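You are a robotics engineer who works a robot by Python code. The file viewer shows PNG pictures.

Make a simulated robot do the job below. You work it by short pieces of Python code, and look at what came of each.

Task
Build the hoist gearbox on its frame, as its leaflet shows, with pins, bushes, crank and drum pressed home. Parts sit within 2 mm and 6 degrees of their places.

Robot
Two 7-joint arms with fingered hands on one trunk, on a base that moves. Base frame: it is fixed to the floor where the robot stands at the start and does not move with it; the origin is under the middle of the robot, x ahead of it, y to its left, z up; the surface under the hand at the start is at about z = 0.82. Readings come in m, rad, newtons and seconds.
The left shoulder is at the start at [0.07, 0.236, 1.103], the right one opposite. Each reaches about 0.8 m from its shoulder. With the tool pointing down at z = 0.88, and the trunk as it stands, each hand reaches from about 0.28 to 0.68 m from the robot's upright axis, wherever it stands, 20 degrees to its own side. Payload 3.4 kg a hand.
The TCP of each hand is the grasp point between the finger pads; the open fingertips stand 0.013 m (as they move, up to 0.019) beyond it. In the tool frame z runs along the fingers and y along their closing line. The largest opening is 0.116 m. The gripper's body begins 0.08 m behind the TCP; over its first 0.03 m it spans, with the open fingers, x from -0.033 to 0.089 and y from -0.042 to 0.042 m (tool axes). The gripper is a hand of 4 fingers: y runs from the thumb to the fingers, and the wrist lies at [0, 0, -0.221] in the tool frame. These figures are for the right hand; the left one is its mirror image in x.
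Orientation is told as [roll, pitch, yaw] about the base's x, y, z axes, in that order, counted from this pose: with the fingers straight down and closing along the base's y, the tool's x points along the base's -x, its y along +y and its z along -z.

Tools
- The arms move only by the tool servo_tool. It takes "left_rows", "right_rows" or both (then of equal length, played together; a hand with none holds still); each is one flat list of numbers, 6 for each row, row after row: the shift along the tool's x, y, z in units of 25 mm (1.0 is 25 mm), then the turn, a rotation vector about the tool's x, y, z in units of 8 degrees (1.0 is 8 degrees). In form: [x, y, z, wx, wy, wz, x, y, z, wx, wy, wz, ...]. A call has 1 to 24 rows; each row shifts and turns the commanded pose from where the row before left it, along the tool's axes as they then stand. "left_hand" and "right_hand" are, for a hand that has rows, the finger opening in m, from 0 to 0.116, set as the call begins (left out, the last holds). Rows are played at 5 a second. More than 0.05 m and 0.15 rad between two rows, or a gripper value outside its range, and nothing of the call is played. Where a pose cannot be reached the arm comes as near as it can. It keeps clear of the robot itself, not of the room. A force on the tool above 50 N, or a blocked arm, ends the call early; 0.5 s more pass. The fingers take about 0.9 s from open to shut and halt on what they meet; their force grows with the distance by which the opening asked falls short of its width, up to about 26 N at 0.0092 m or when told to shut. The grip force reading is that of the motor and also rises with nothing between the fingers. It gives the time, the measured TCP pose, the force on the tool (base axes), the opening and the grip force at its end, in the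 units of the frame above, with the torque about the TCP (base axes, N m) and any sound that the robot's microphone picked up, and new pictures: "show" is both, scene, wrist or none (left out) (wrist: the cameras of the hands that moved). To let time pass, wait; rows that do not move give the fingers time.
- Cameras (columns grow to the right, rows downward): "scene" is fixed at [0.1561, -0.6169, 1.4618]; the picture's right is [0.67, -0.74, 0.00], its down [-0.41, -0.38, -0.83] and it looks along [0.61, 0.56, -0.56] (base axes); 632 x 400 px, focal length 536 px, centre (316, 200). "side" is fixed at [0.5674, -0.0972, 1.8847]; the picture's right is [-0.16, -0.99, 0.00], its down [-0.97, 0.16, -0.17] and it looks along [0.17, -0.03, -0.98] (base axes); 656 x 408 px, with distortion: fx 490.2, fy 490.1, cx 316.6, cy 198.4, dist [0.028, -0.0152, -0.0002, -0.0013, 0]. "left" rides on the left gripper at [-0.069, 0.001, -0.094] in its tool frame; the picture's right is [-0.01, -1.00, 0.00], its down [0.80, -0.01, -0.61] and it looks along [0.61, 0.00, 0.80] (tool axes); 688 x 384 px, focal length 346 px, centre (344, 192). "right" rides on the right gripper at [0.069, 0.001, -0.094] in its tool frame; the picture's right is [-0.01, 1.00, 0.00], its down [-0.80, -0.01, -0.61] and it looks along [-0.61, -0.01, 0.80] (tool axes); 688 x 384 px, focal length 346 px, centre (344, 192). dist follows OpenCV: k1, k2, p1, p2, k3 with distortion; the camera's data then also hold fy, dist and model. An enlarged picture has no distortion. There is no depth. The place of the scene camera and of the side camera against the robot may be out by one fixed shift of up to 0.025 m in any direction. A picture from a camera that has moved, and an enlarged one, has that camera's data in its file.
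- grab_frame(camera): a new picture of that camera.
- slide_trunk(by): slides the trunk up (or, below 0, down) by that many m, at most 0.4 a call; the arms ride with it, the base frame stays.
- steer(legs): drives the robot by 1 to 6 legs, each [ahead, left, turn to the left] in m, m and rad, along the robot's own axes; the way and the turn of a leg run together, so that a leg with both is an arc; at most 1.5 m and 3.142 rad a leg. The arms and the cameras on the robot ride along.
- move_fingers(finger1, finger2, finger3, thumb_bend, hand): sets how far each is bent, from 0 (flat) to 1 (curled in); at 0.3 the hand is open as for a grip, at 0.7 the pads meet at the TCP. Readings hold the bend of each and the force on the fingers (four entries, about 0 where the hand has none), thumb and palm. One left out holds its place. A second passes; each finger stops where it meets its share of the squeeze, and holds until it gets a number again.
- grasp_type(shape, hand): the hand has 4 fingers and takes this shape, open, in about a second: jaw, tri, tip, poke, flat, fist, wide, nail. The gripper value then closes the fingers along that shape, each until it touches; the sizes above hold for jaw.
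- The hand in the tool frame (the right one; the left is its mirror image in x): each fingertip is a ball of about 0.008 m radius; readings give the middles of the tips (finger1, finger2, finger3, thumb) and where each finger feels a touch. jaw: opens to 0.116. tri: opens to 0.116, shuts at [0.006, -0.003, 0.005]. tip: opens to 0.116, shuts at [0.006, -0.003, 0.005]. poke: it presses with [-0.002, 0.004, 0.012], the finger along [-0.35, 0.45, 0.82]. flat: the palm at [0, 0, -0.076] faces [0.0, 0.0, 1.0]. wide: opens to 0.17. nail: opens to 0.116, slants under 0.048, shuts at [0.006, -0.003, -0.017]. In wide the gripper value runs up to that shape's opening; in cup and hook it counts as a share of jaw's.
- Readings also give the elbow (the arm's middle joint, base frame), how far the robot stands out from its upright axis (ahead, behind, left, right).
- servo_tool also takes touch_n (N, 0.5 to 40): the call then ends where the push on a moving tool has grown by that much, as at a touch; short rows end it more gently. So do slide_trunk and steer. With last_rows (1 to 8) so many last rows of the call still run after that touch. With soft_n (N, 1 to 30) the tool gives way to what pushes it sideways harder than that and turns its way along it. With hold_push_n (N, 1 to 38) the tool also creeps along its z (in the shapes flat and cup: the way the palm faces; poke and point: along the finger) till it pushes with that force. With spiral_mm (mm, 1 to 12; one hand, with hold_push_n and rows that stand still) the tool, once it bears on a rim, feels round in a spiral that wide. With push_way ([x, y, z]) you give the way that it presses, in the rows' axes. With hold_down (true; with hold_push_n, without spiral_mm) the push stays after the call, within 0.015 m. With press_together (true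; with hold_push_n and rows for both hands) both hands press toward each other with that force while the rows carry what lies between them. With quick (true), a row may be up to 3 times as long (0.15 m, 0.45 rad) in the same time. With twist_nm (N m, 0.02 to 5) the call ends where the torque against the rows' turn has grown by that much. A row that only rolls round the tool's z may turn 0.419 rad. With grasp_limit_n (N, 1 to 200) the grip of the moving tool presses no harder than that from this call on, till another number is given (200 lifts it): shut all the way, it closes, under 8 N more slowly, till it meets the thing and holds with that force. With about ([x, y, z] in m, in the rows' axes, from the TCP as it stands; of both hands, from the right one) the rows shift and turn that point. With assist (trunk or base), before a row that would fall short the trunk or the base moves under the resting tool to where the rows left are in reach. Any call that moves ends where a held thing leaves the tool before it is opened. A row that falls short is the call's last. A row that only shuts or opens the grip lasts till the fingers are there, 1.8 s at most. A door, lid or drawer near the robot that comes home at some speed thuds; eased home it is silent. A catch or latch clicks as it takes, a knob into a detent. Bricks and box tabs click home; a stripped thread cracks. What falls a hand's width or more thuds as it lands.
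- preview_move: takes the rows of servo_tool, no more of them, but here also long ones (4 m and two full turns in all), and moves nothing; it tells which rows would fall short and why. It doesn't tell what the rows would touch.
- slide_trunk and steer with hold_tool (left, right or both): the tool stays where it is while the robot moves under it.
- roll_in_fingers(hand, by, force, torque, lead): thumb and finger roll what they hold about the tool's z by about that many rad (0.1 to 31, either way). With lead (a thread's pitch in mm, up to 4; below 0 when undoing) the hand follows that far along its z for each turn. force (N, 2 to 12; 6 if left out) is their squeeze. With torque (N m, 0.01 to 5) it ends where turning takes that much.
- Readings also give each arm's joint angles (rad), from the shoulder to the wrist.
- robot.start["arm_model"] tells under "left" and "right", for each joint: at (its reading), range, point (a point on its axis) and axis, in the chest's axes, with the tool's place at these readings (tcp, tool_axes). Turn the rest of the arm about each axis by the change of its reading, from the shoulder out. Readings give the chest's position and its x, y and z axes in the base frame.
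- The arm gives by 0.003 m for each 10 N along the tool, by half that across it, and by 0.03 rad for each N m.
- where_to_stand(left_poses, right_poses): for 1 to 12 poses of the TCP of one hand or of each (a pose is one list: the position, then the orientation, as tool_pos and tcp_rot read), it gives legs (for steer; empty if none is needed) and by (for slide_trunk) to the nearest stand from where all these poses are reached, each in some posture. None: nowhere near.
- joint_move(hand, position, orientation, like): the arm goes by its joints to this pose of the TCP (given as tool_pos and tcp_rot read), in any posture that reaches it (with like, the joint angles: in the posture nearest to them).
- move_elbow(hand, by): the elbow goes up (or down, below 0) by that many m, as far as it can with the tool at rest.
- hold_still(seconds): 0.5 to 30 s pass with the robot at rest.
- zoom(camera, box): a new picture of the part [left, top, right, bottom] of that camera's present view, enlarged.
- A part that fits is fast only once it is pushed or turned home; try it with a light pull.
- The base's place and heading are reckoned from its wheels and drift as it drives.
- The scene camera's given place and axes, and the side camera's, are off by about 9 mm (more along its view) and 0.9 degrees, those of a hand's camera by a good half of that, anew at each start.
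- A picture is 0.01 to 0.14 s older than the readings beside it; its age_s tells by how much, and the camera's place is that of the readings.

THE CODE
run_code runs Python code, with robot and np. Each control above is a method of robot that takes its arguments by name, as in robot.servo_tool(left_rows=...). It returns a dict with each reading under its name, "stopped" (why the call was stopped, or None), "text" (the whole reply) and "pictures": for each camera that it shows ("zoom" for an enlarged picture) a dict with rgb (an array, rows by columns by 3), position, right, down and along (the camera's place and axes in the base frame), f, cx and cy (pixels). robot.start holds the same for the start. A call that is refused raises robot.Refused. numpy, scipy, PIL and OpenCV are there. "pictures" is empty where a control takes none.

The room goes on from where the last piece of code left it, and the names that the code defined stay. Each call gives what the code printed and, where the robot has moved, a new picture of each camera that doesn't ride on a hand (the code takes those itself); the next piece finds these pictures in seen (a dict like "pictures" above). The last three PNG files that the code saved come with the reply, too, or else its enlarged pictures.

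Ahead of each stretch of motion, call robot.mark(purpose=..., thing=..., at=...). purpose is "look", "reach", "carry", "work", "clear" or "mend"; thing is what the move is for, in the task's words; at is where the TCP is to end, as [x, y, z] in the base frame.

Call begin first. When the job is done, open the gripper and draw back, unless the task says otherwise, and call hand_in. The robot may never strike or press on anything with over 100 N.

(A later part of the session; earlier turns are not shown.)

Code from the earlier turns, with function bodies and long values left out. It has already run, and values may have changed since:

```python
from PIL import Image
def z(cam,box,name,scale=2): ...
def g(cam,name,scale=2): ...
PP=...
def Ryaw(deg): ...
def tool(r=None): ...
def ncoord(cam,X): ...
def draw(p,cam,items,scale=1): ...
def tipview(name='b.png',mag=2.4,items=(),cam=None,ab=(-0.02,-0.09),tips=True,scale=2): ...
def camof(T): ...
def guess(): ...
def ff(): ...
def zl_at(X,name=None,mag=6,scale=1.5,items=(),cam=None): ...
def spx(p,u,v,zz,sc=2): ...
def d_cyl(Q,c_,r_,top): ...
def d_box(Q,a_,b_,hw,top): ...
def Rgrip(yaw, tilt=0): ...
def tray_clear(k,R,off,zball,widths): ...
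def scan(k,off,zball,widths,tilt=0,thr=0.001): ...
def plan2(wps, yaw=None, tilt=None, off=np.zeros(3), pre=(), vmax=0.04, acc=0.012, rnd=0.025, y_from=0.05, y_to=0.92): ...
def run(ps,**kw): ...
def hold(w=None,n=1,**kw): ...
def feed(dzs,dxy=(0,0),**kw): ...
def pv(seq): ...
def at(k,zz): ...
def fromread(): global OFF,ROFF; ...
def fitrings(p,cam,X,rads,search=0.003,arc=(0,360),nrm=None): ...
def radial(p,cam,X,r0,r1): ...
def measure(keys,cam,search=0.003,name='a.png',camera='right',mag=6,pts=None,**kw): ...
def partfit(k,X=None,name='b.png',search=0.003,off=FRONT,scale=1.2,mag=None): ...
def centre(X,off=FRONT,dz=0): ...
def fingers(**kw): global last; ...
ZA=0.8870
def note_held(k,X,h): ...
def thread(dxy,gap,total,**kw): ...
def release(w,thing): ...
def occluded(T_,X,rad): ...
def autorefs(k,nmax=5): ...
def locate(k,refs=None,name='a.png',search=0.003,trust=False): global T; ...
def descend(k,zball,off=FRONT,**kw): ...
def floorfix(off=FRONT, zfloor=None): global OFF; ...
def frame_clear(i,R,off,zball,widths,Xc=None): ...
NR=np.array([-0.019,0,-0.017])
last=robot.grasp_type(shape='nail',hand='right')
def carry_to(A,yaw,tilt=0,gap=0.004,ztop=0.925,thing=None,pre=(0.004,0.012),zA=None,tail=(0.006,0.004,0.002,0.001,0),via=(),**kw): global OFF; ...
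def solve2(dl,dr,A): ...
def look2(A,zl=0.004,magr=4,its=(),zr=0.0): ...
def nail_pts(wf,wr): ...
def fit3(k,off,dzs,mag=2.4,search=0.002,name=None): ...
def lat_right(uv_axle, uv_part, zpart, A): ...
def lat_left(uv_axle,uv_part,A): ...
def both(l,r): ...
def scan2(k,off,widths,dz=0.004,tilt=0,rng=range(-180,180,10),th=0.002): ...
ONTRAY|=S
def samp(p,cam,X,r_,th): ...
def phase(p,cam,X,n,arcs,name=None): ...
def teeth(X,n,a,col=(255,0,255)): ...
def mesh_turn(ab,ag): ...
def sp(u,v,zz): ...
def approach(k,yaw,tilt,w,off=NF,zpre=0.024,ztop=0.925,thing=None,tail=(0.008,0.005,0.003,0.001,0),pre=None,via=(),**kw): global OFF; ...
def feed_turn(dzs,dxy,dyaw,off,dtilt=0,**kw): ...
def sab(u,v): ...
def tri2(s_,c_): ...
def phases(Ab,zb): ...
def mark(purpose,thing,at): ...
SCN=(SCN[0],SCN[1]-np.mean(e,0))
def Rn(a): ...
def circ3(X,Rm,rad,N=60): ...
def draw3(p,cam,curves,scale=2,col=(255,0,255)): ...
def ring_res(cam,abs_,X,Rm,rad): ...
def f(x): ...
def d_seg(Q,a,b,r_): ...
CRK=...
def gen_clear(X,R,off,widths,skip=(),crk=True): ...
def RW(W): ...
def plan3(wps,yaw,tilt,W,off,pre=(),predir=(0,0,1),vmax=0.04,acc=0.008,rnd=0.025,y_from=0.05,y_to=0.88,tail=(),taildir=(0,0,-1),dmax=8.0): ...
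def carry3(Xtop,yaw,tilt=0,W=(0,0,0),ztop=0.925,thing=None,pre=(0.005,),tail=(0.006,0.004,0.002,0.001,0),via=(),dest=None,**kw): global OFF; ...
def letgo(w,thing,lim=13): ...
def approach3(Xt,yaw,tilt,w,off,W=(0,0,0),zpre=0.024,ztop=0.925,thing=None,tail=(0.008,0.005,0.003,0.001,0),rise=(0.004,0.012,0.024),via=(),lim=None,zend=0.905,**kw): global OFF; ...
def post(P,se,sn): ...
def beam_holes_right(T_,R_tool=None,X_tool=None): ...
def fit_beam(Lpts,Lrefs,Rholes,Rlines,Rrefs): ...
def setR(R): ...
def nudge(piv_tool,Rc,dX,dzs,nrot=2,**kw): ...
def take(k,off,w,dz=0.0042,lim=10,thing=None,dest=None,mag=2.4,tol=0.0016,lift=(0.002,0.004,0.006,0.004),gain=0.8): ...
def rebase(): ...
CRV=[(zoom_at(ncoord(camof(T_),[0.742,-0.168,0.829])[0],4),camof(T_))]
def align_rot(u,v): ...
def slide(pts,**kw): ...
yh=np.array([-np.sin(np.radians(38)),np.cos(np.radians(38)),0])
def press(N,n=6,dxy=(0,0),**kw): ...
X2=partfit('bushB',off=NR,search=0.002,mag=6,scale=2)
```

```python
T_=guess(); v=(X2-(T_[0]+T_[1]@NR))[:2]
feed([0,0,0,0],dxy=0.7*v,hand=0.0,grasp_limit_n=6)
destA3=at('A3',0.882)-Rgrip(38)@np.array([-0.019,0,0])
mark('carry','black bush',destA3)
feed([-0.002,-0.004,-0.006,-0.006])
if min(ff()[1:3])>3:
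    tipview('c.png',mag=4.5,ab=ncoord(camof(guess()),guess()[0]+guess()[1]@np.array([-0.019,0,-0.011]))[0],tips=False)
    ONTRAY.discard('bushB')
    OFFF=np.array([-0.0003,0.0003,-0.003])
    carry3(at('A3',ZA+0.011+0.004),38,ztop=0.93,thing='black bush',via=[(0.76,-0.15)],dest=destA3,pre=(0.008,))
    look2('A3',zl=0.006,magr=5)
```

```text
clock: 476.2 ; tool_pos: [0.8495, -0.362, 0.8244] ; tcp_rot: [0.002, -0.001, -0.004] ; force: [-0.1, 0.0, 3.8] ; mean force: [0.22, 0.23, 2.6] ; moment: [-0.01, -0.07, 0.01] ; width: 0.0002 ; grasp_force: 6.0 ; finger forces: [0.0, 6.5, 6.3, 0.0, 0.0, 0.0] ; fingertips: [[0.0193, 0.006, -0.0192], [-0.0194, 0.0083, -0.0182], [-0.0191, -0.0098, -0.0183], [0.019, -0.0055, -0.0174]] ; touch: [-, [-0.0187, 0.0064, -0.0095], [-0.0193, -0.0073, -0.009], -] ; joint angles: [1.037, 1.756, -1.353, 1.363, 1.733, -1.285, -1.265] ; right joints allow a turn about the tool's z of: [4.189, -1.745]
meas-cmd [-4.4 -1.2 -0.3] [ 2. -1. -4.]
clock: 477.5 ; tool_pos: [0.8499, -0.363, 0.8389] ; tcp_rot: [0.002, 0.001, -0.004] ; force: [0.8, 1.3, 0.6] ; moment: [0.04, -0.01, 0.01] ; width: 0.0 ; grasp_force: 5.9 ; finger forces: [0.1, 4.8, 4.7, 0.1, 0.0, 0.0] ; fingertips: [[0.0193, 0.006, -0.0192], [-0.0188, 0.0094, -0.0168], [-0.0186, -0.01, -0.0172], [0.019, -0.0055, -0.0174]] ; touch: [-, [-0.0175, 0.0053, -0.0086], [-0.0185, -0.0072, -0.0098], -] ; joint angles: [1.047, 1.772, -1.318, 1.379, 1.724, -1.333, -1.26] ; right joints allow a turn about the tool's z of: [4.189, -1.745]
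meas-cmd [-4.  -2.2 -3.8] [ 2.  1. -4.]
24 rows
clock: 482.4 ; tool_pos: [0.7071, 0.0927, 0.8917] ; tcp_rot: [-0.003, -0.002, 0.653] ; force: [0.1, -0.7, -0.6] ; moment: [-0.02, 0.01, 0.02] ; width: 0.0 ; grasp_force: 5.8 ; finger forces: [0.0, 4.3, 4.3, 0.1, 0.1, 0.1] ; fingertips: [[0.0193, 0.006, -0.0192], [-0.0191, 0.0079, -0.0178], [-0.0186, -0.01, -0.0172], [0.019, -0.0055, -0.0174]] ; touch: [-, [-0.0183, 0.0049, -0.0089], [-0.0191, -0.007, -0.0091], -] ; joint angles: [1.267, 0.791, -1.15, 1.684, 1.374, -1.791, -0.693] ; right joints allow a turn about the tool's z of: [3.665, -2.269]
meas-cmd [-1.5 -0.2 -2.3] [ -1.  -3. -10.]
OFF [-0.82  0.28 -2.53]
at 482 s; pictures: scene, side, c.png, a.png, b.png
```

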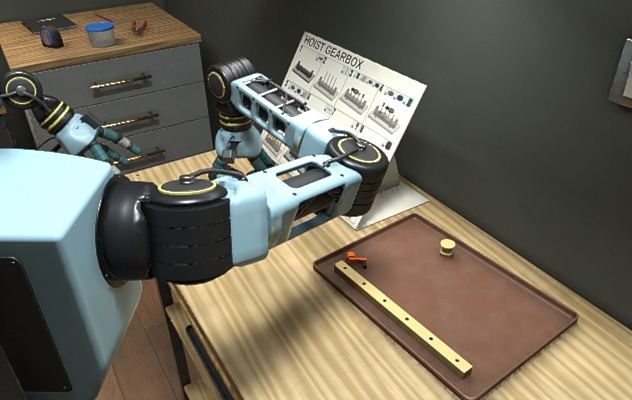

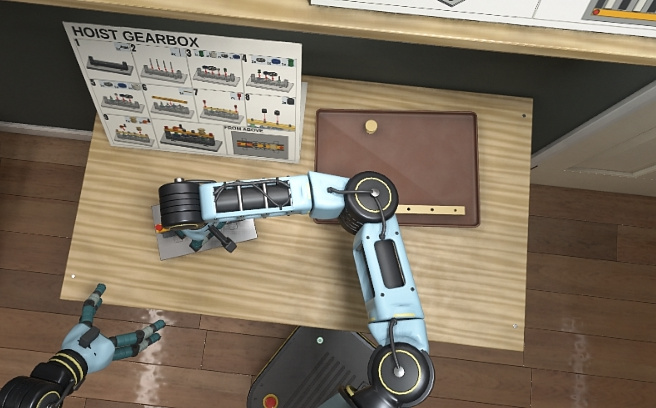

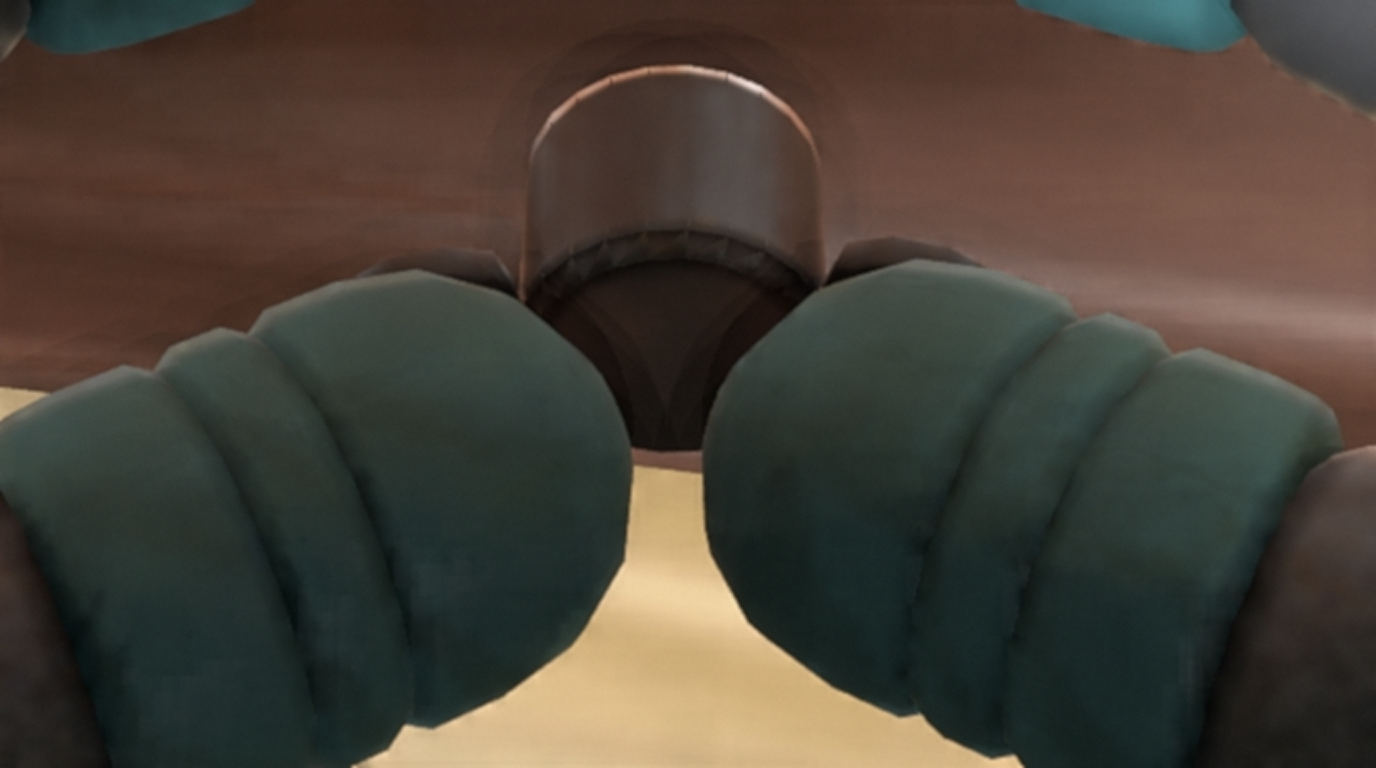

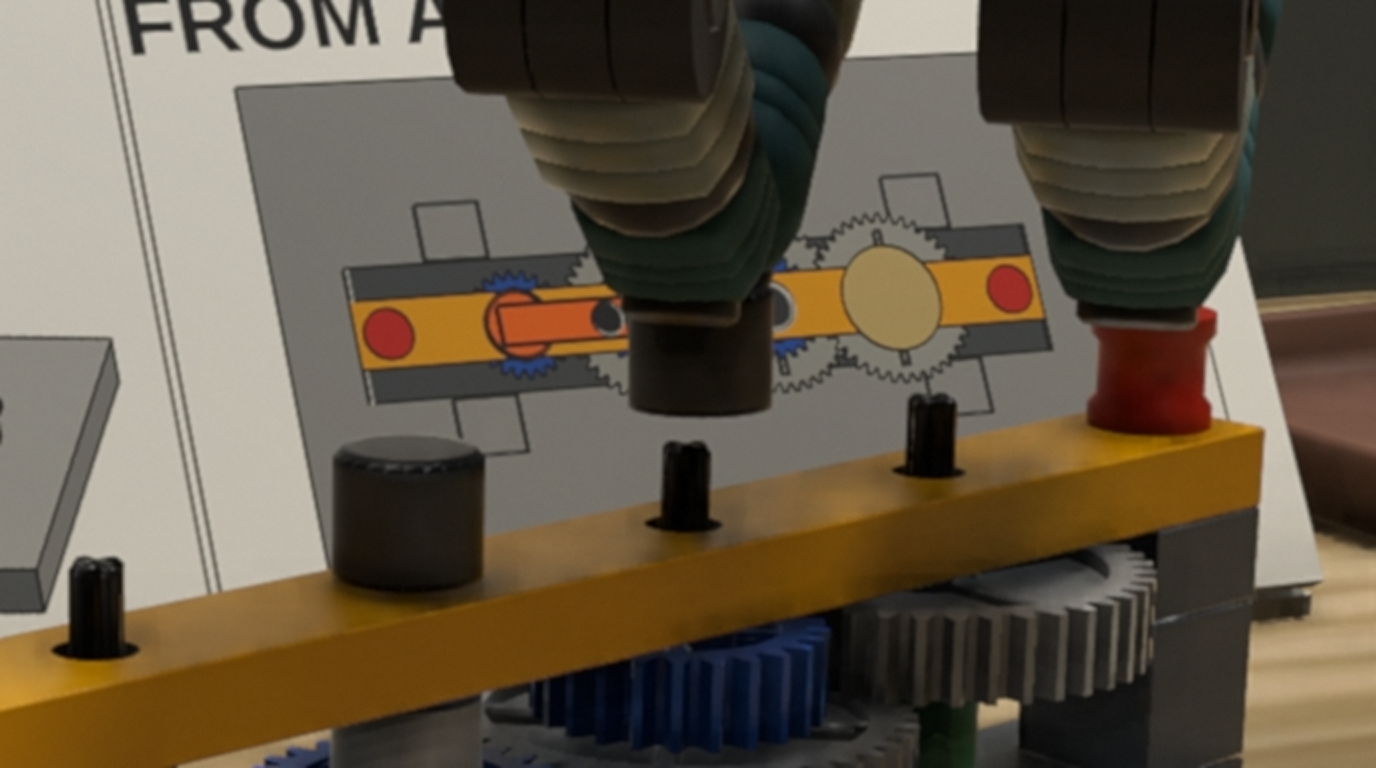

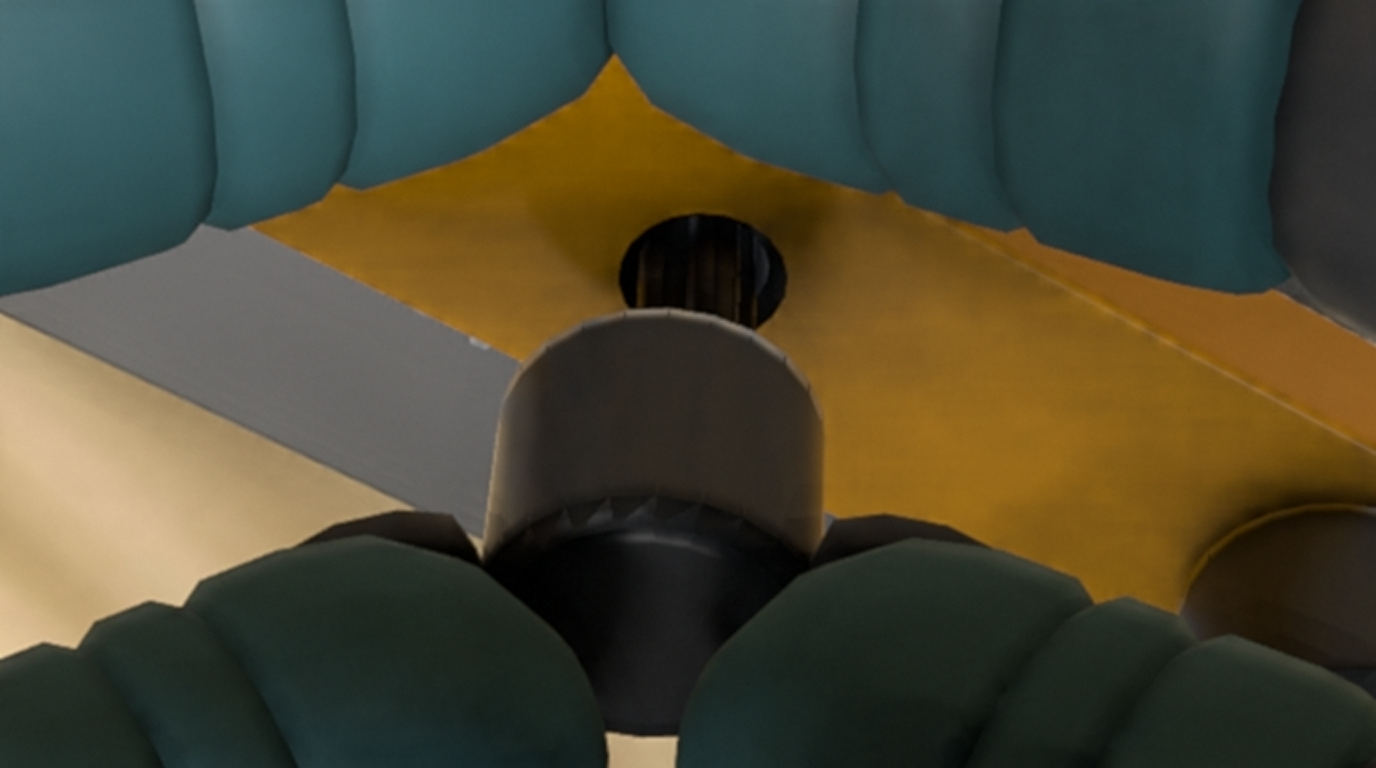

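```python
l=lat_left((687,447),(700,400),'A3'); r_=lat_right((696,300),(660,430),ZA+0.0045,'A3'); d=both(l,r_)
mark('work','black bush',destA3)
feed([0.0007,0.001,0.0008,0.0002],dxy=d*0.9,touch_n=3)
look2('A3',zl=0.006,magr=5)
```

```text
left: axle z 0.8874 side 0.09 ; part z 0.8916 side 1.11 ; gap 4.14
want left -1.02 right 1.18
dxy [-0.02  1.41]
clock: 483.4 ; tool_pos: [0.7073, 0.0949, 0.8887] ; tcp_rot: [-0.003, -0.002, 0.653] ; force: [-0.4, 0.0, -0.2] ; moment: [-0.02, -0.01, -0.03] ; width: 0.0 ; grasp_force: 6.6 ; finger forces: [0.0, 4.3, 4.3, 0.0, 0.0, 0.0] ; fingertips: [[0.0193, 0.006, -0.0192], [-0.0191, 0.0079, -0.0178], [-0.0186, -0.01, -0.0172], [0.019, -0.0055, -0.0174]] ; touch: [-, [-0.0188, 0.0051, -0.0096], [-0.0191, -0.0071, -0.0085], -] ; joint angles: [1.264, 0.785, -1.152, 1.681, 1.368, -1.785, -0.691] ; right joints allow a turn about the tool's z of: [3.665, -2.269]
meas-cmd [-1.3  0.7 -2.6] [ -1.  -3. -10.]
at 483 s; pictures: scene, side, a.png, b.png
```

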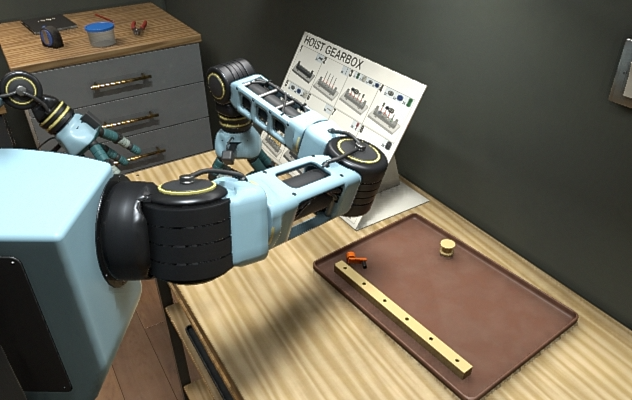

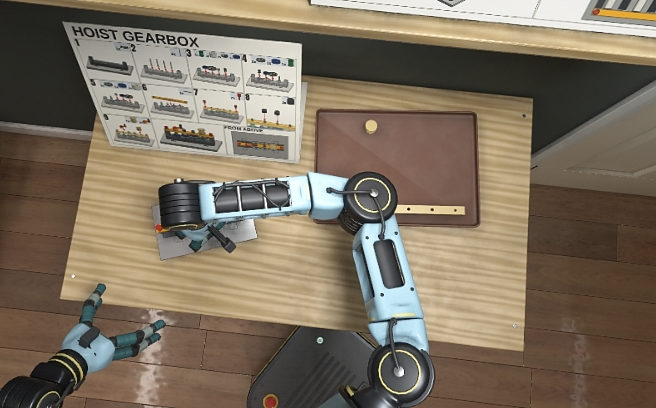

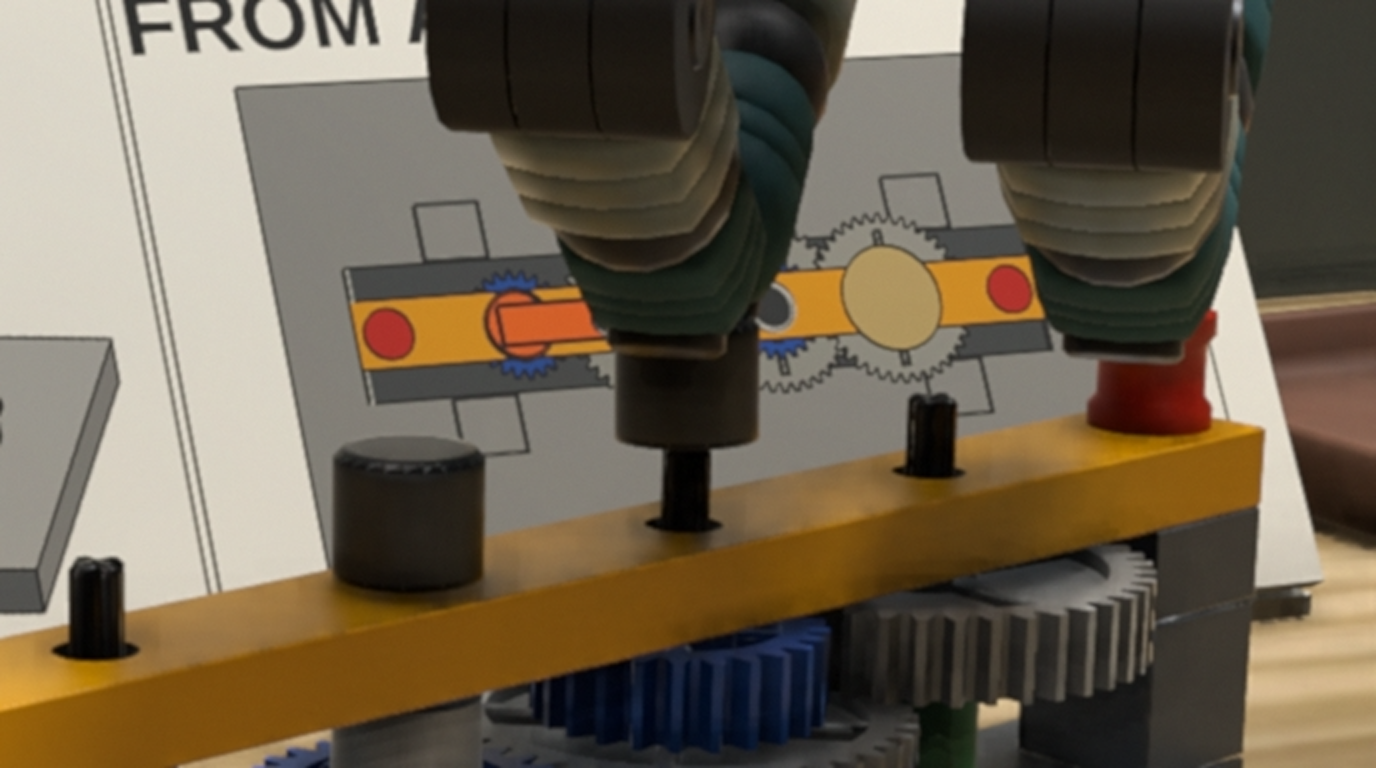

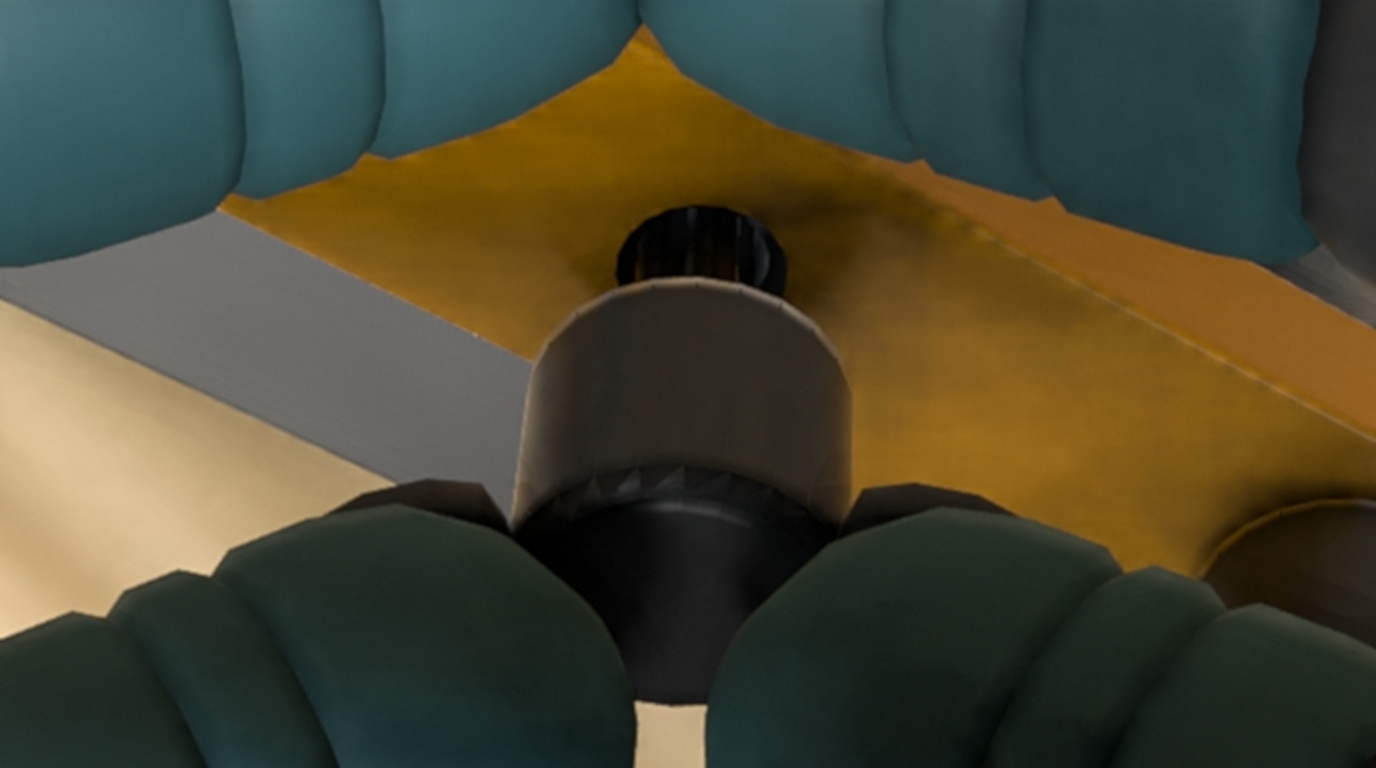

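```python
z0=tool()[0][2]
feed([0.0008]*4+[0.001]*4,dxy=yh[:2]*0.0001,touch_n=3)
if z0-tool()[0][2]>0.004: press(10,n=5)
look2('A3',zl=0.004,magr=5)
```

```text
clock: 485.3 ; tool_pos: [0.7067, 0.0934, 0.8836] ; tcp_rot: [-0.004, -0.002, 0.653] ; force: [0.6, -0.4, 1.2] ; moment: [0.01, -0.01, -0.03] ; width: 0.0001 ; grasp_force: 5.8 ; finger forces: [0.1, 5.0, 5.1, 0.0, 0.0, 0.0] ; fingertips: [[0.0193, 0.006, -0.0192], [-0.0191, 0.0079, -0.0178], [-0.0186, -0.01, -0.0172], [0.019, -0.0055, -0.0174]] ; touch: [-, [-0.0183, 0.0046, -0.01], [-0.0197, -0.007, -0.0079], -] ; joint angles: [1.251, 0.787, -1.157, 1.681, 1.36, -1.773, -0.695] ; right joints allow a turn about the tool's z of: [3.665, -2.269]
meas-cmd [-1.8 -0.9 -0.5] [ -2.  -4. -10.]
clock: 486.8 ; tool_pos: [0.7058, 0.0956, 0.8791] ; tcp_rot: [-0.002, -0.009, 0.653] ; force: [-0.6, -0.5, 8.3] ; mean force: [0.12, -0.25, 6.12] ; moment: [0.09, -0.17, -0.03] ; width: 0.0007 ; grasp_force: 6.3 ; finger forces: [0.0, 9.8, 10.5, 0.0, 0.0, 0.0] ; fingertips: [[0.0193, 0.006, -0.0192], [-0.0188, 0.009, -0.0182], [-0.0187, -0.0103, -0.0176], [0.019, -0.0055, -0.0174]] ; touch: [-, [-0.0185, 0.0062, -0.0115], [-0.0189, -0.0054, -0.0109], -] ; joint angles: [1.246, 0.787, -1.159, 1.682, 1.351, -1.763, -0.695] ; right joints allow a turn about the tool's z of: [3.665, -2.269] ; heard: snap
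meas-cmd [-2.7  1.3 -5. ] [  4.  -8. -10.]
sank 4.50
at 488 s; pictures: scene, side, a.png, b.png
```

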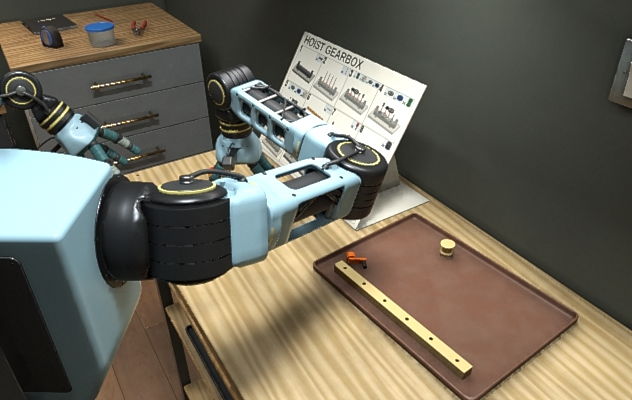

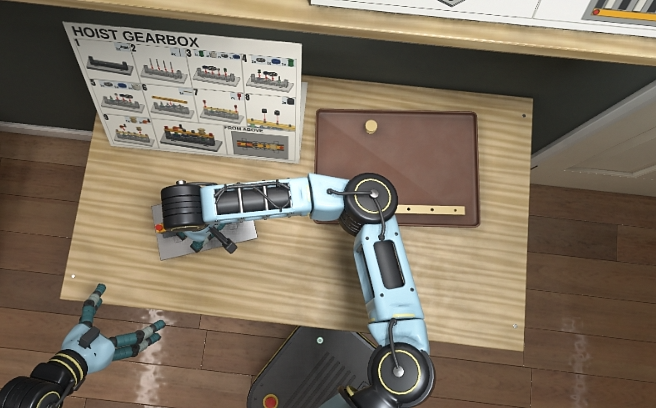

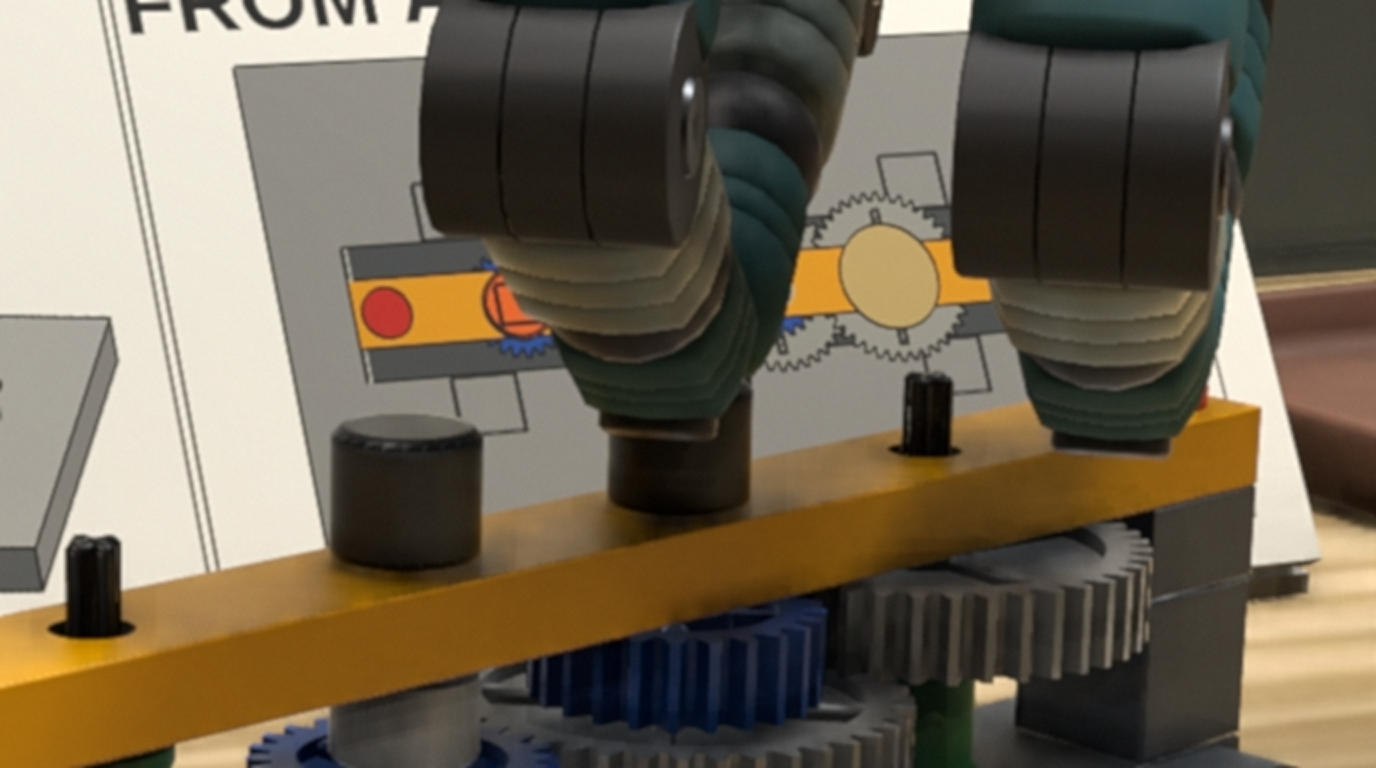

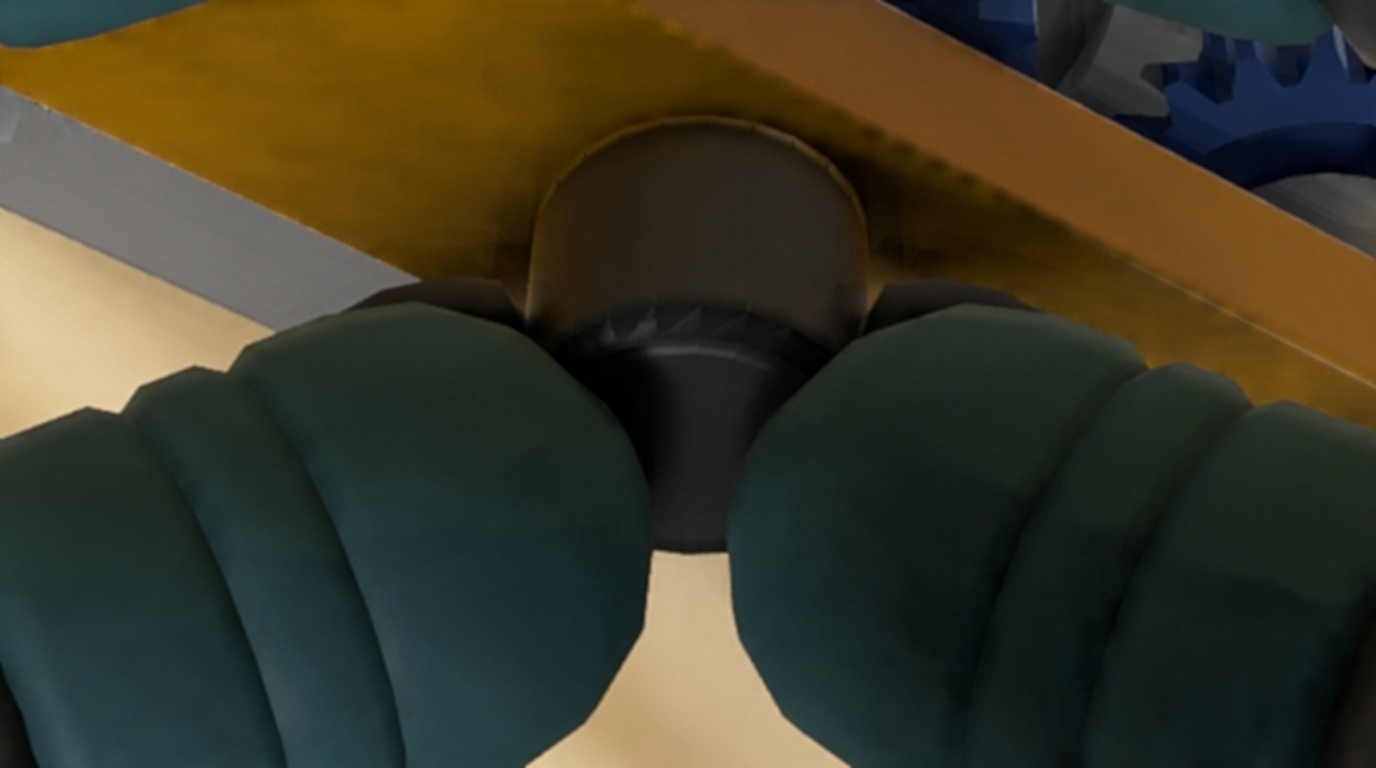

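```python
p0=zl_at(PP['A3']-[0,0,0.008],'a.png',6,2)
feed([-0.0025,-0.0025,-0.0015,0,0])
p1=zl_at(PP['A3']-[0,0,0.008],'b.png',6,2)
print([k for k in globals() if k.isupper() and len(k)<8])
ps_=z('side',[318,172,362,204],'c.png',2)
```

```text
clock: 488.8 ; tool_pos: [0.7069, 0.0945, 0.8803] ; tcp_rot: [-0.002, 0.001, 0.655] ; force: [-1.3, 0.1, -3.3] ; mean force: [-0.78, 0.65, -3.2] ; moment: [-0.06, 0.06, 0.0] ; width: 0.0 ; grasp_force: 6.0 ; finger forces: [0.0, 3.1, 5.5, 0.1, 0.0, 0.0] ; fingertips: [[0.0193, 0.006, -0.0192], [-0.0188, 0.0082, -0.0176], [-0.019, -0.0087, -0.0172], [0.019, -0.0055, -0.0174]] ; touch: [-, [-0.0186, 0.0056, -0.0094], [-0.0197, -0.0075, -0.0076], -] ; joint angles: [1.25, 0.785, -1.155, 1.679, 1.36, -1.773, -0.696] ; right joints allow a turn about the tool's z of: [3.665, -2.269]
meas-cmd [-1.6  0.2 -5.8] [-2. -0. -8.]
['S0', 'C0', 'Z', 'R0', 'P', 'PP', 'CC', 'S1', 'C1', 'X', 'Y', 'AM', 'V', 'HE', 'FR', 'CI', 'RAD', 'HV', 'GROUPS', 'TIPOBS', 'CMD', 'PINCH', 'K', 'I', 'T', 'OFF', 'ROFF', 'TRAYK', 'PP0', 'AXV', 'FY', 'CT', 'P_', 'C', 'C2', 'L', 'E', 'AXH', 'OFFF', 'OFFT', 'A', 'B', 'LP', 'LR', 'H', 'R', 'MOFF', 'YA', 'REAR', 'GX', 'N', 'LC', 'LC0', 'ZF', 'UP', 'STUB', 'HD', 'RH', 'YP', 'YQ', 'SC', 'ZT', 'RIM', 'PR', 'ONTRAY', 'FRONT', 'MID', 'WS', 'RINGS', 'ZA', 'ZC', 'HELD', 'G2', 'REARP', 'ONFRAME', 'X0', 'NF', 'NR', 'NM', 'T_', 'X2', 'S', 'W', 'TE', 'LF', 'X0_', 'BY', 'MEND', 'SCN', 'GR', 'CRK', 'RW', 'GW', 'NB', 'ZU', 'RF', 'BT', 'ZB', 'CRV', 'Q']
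at 491 s; pictures: scene, side, a.png, b.png, c.png
```

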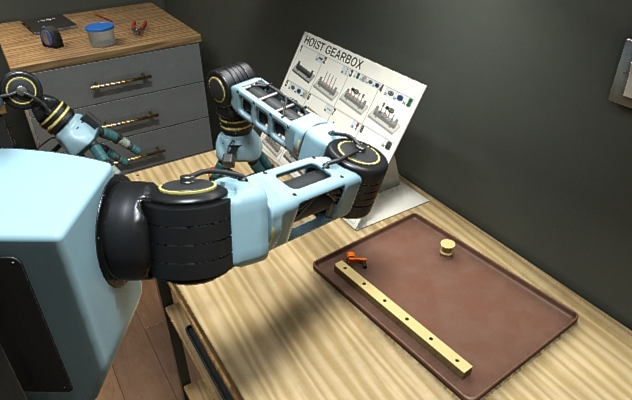

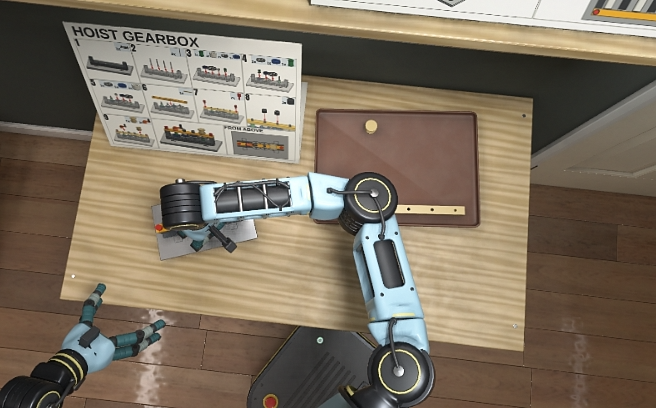

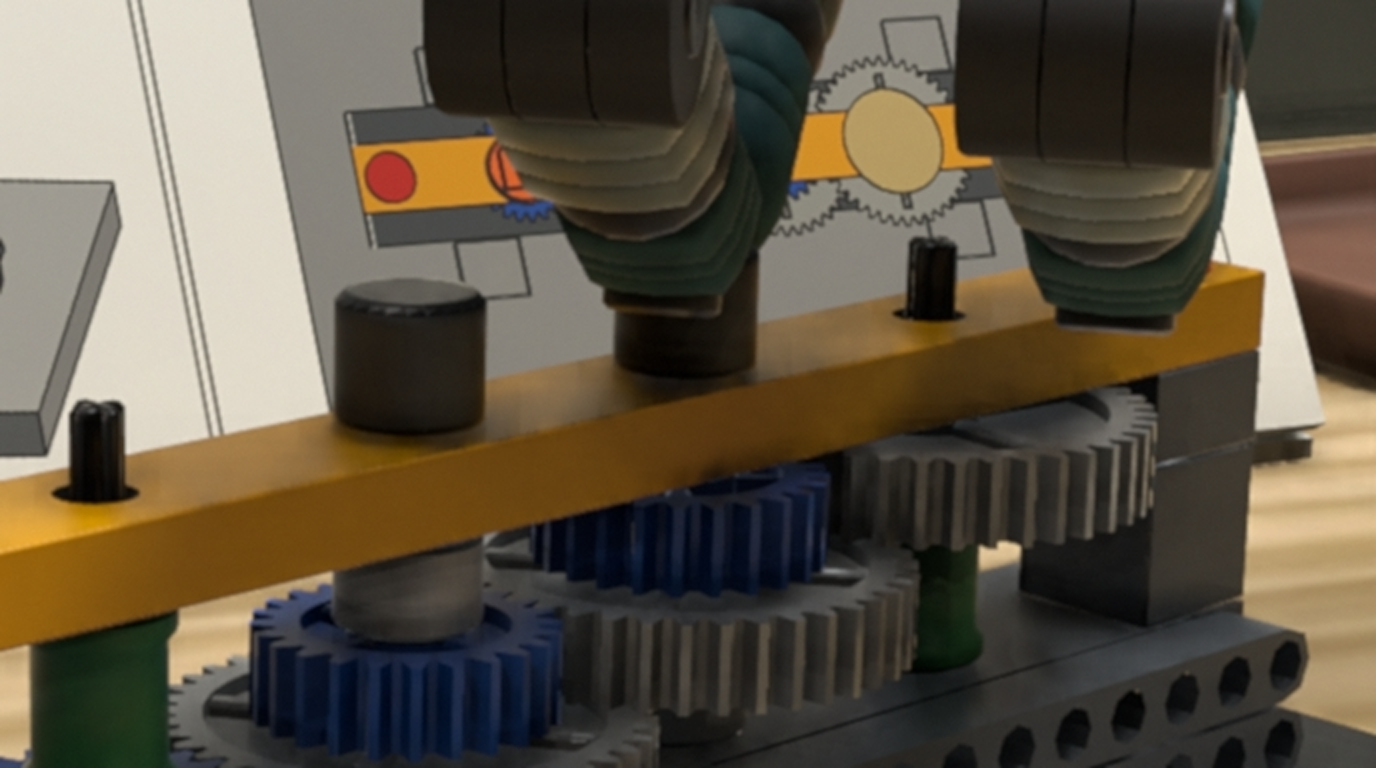

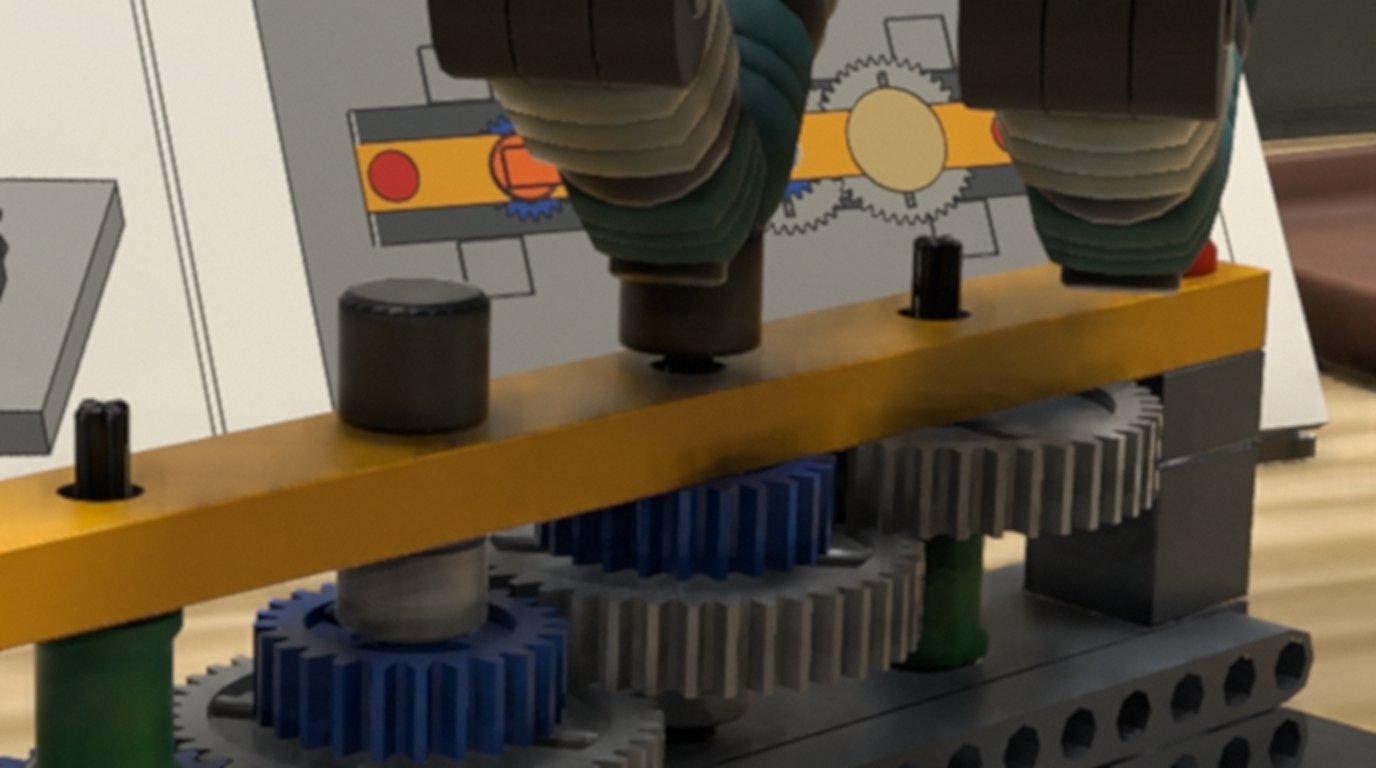

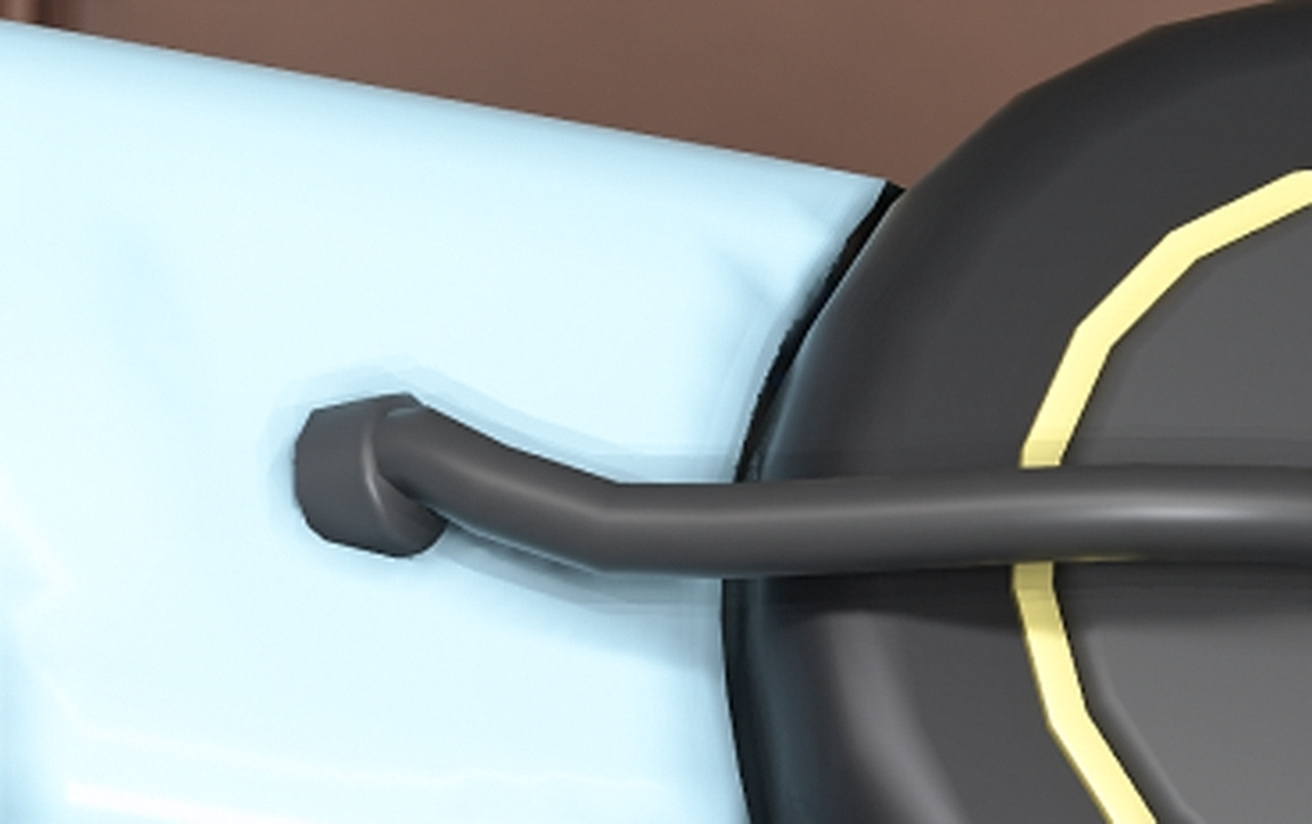

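```python
feed([0.0015,0.0015,0.0015,0.0005,0],dxy=(0.0002,0.0))
ok=letgo(0.0105,'black bush')
p1=zl_at(PP['A3']-[0,0,0.008],'b.png',6,2)
pS=z('scene',[335,243,380,275],'c.png',2); print(SCN, CRK)
Image.fromarray(draw(CRV[0][0],CRV[0][1],[],2)).save('a.png')
```

```text
clock: 492.1 ; tool_pos: [0.7073, 0.0941, 0.8798] ; tcp_rot: [-0.003, -0.007, 0.653] ; force: [1.0, -2.1, 5.7] ; moment: [0.1, -0.04, -0.03] ; width: 0.0 ; grasp_force: 6.4 ; finger forces: [0.1, 0.1, 0.1, 0.0, 0.0, 0.2] ; fingertips: [[0.0186, 0.0041, -0.0187], [-0.0189, 0.0045, -0.02], [-0.0188, -0.0081, -0.0179], [0.0189, -0.005, -0.0194]] ; joint angles: [1.246, 0.787, -1.155, 1.681, 1.353, -1.768, -0.696] ; right joints allow a turn about the tool's z of: [3.665, -2.269]
meas-cmd [-1.4 -0.2 -1.3] [  2.  -7. -10.]
meas-cmd [-1.7 -0.9 -0.2] [  2.  -6. -12.]
released True [0.0, 0.0, 0.1, 0.0, 0.0, 0.0] 0.01
(array([[ 0.66851005, -0.4173332 ,  0.61557072],
       [-0.74354663, -0.3580805 ,  0.56472716],
       [-0.01525552, -0.83523132, -0.54968711]]), array([ 0.14706909, -0.61246871,  1.44641097])) [((0.7345, -0.1565, 0.831), (0.743, -0.149, 0.831), 0.008), ((0.731, -0.153, 0.829), (0.75, -0.177, 0.829), 0.006), ((0.746, -0.174, 0.828), (0.733, -0.185, 0.828), 0.004)]
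at 494 s; pictures: scene, side, b.png, c.png, a.png
```

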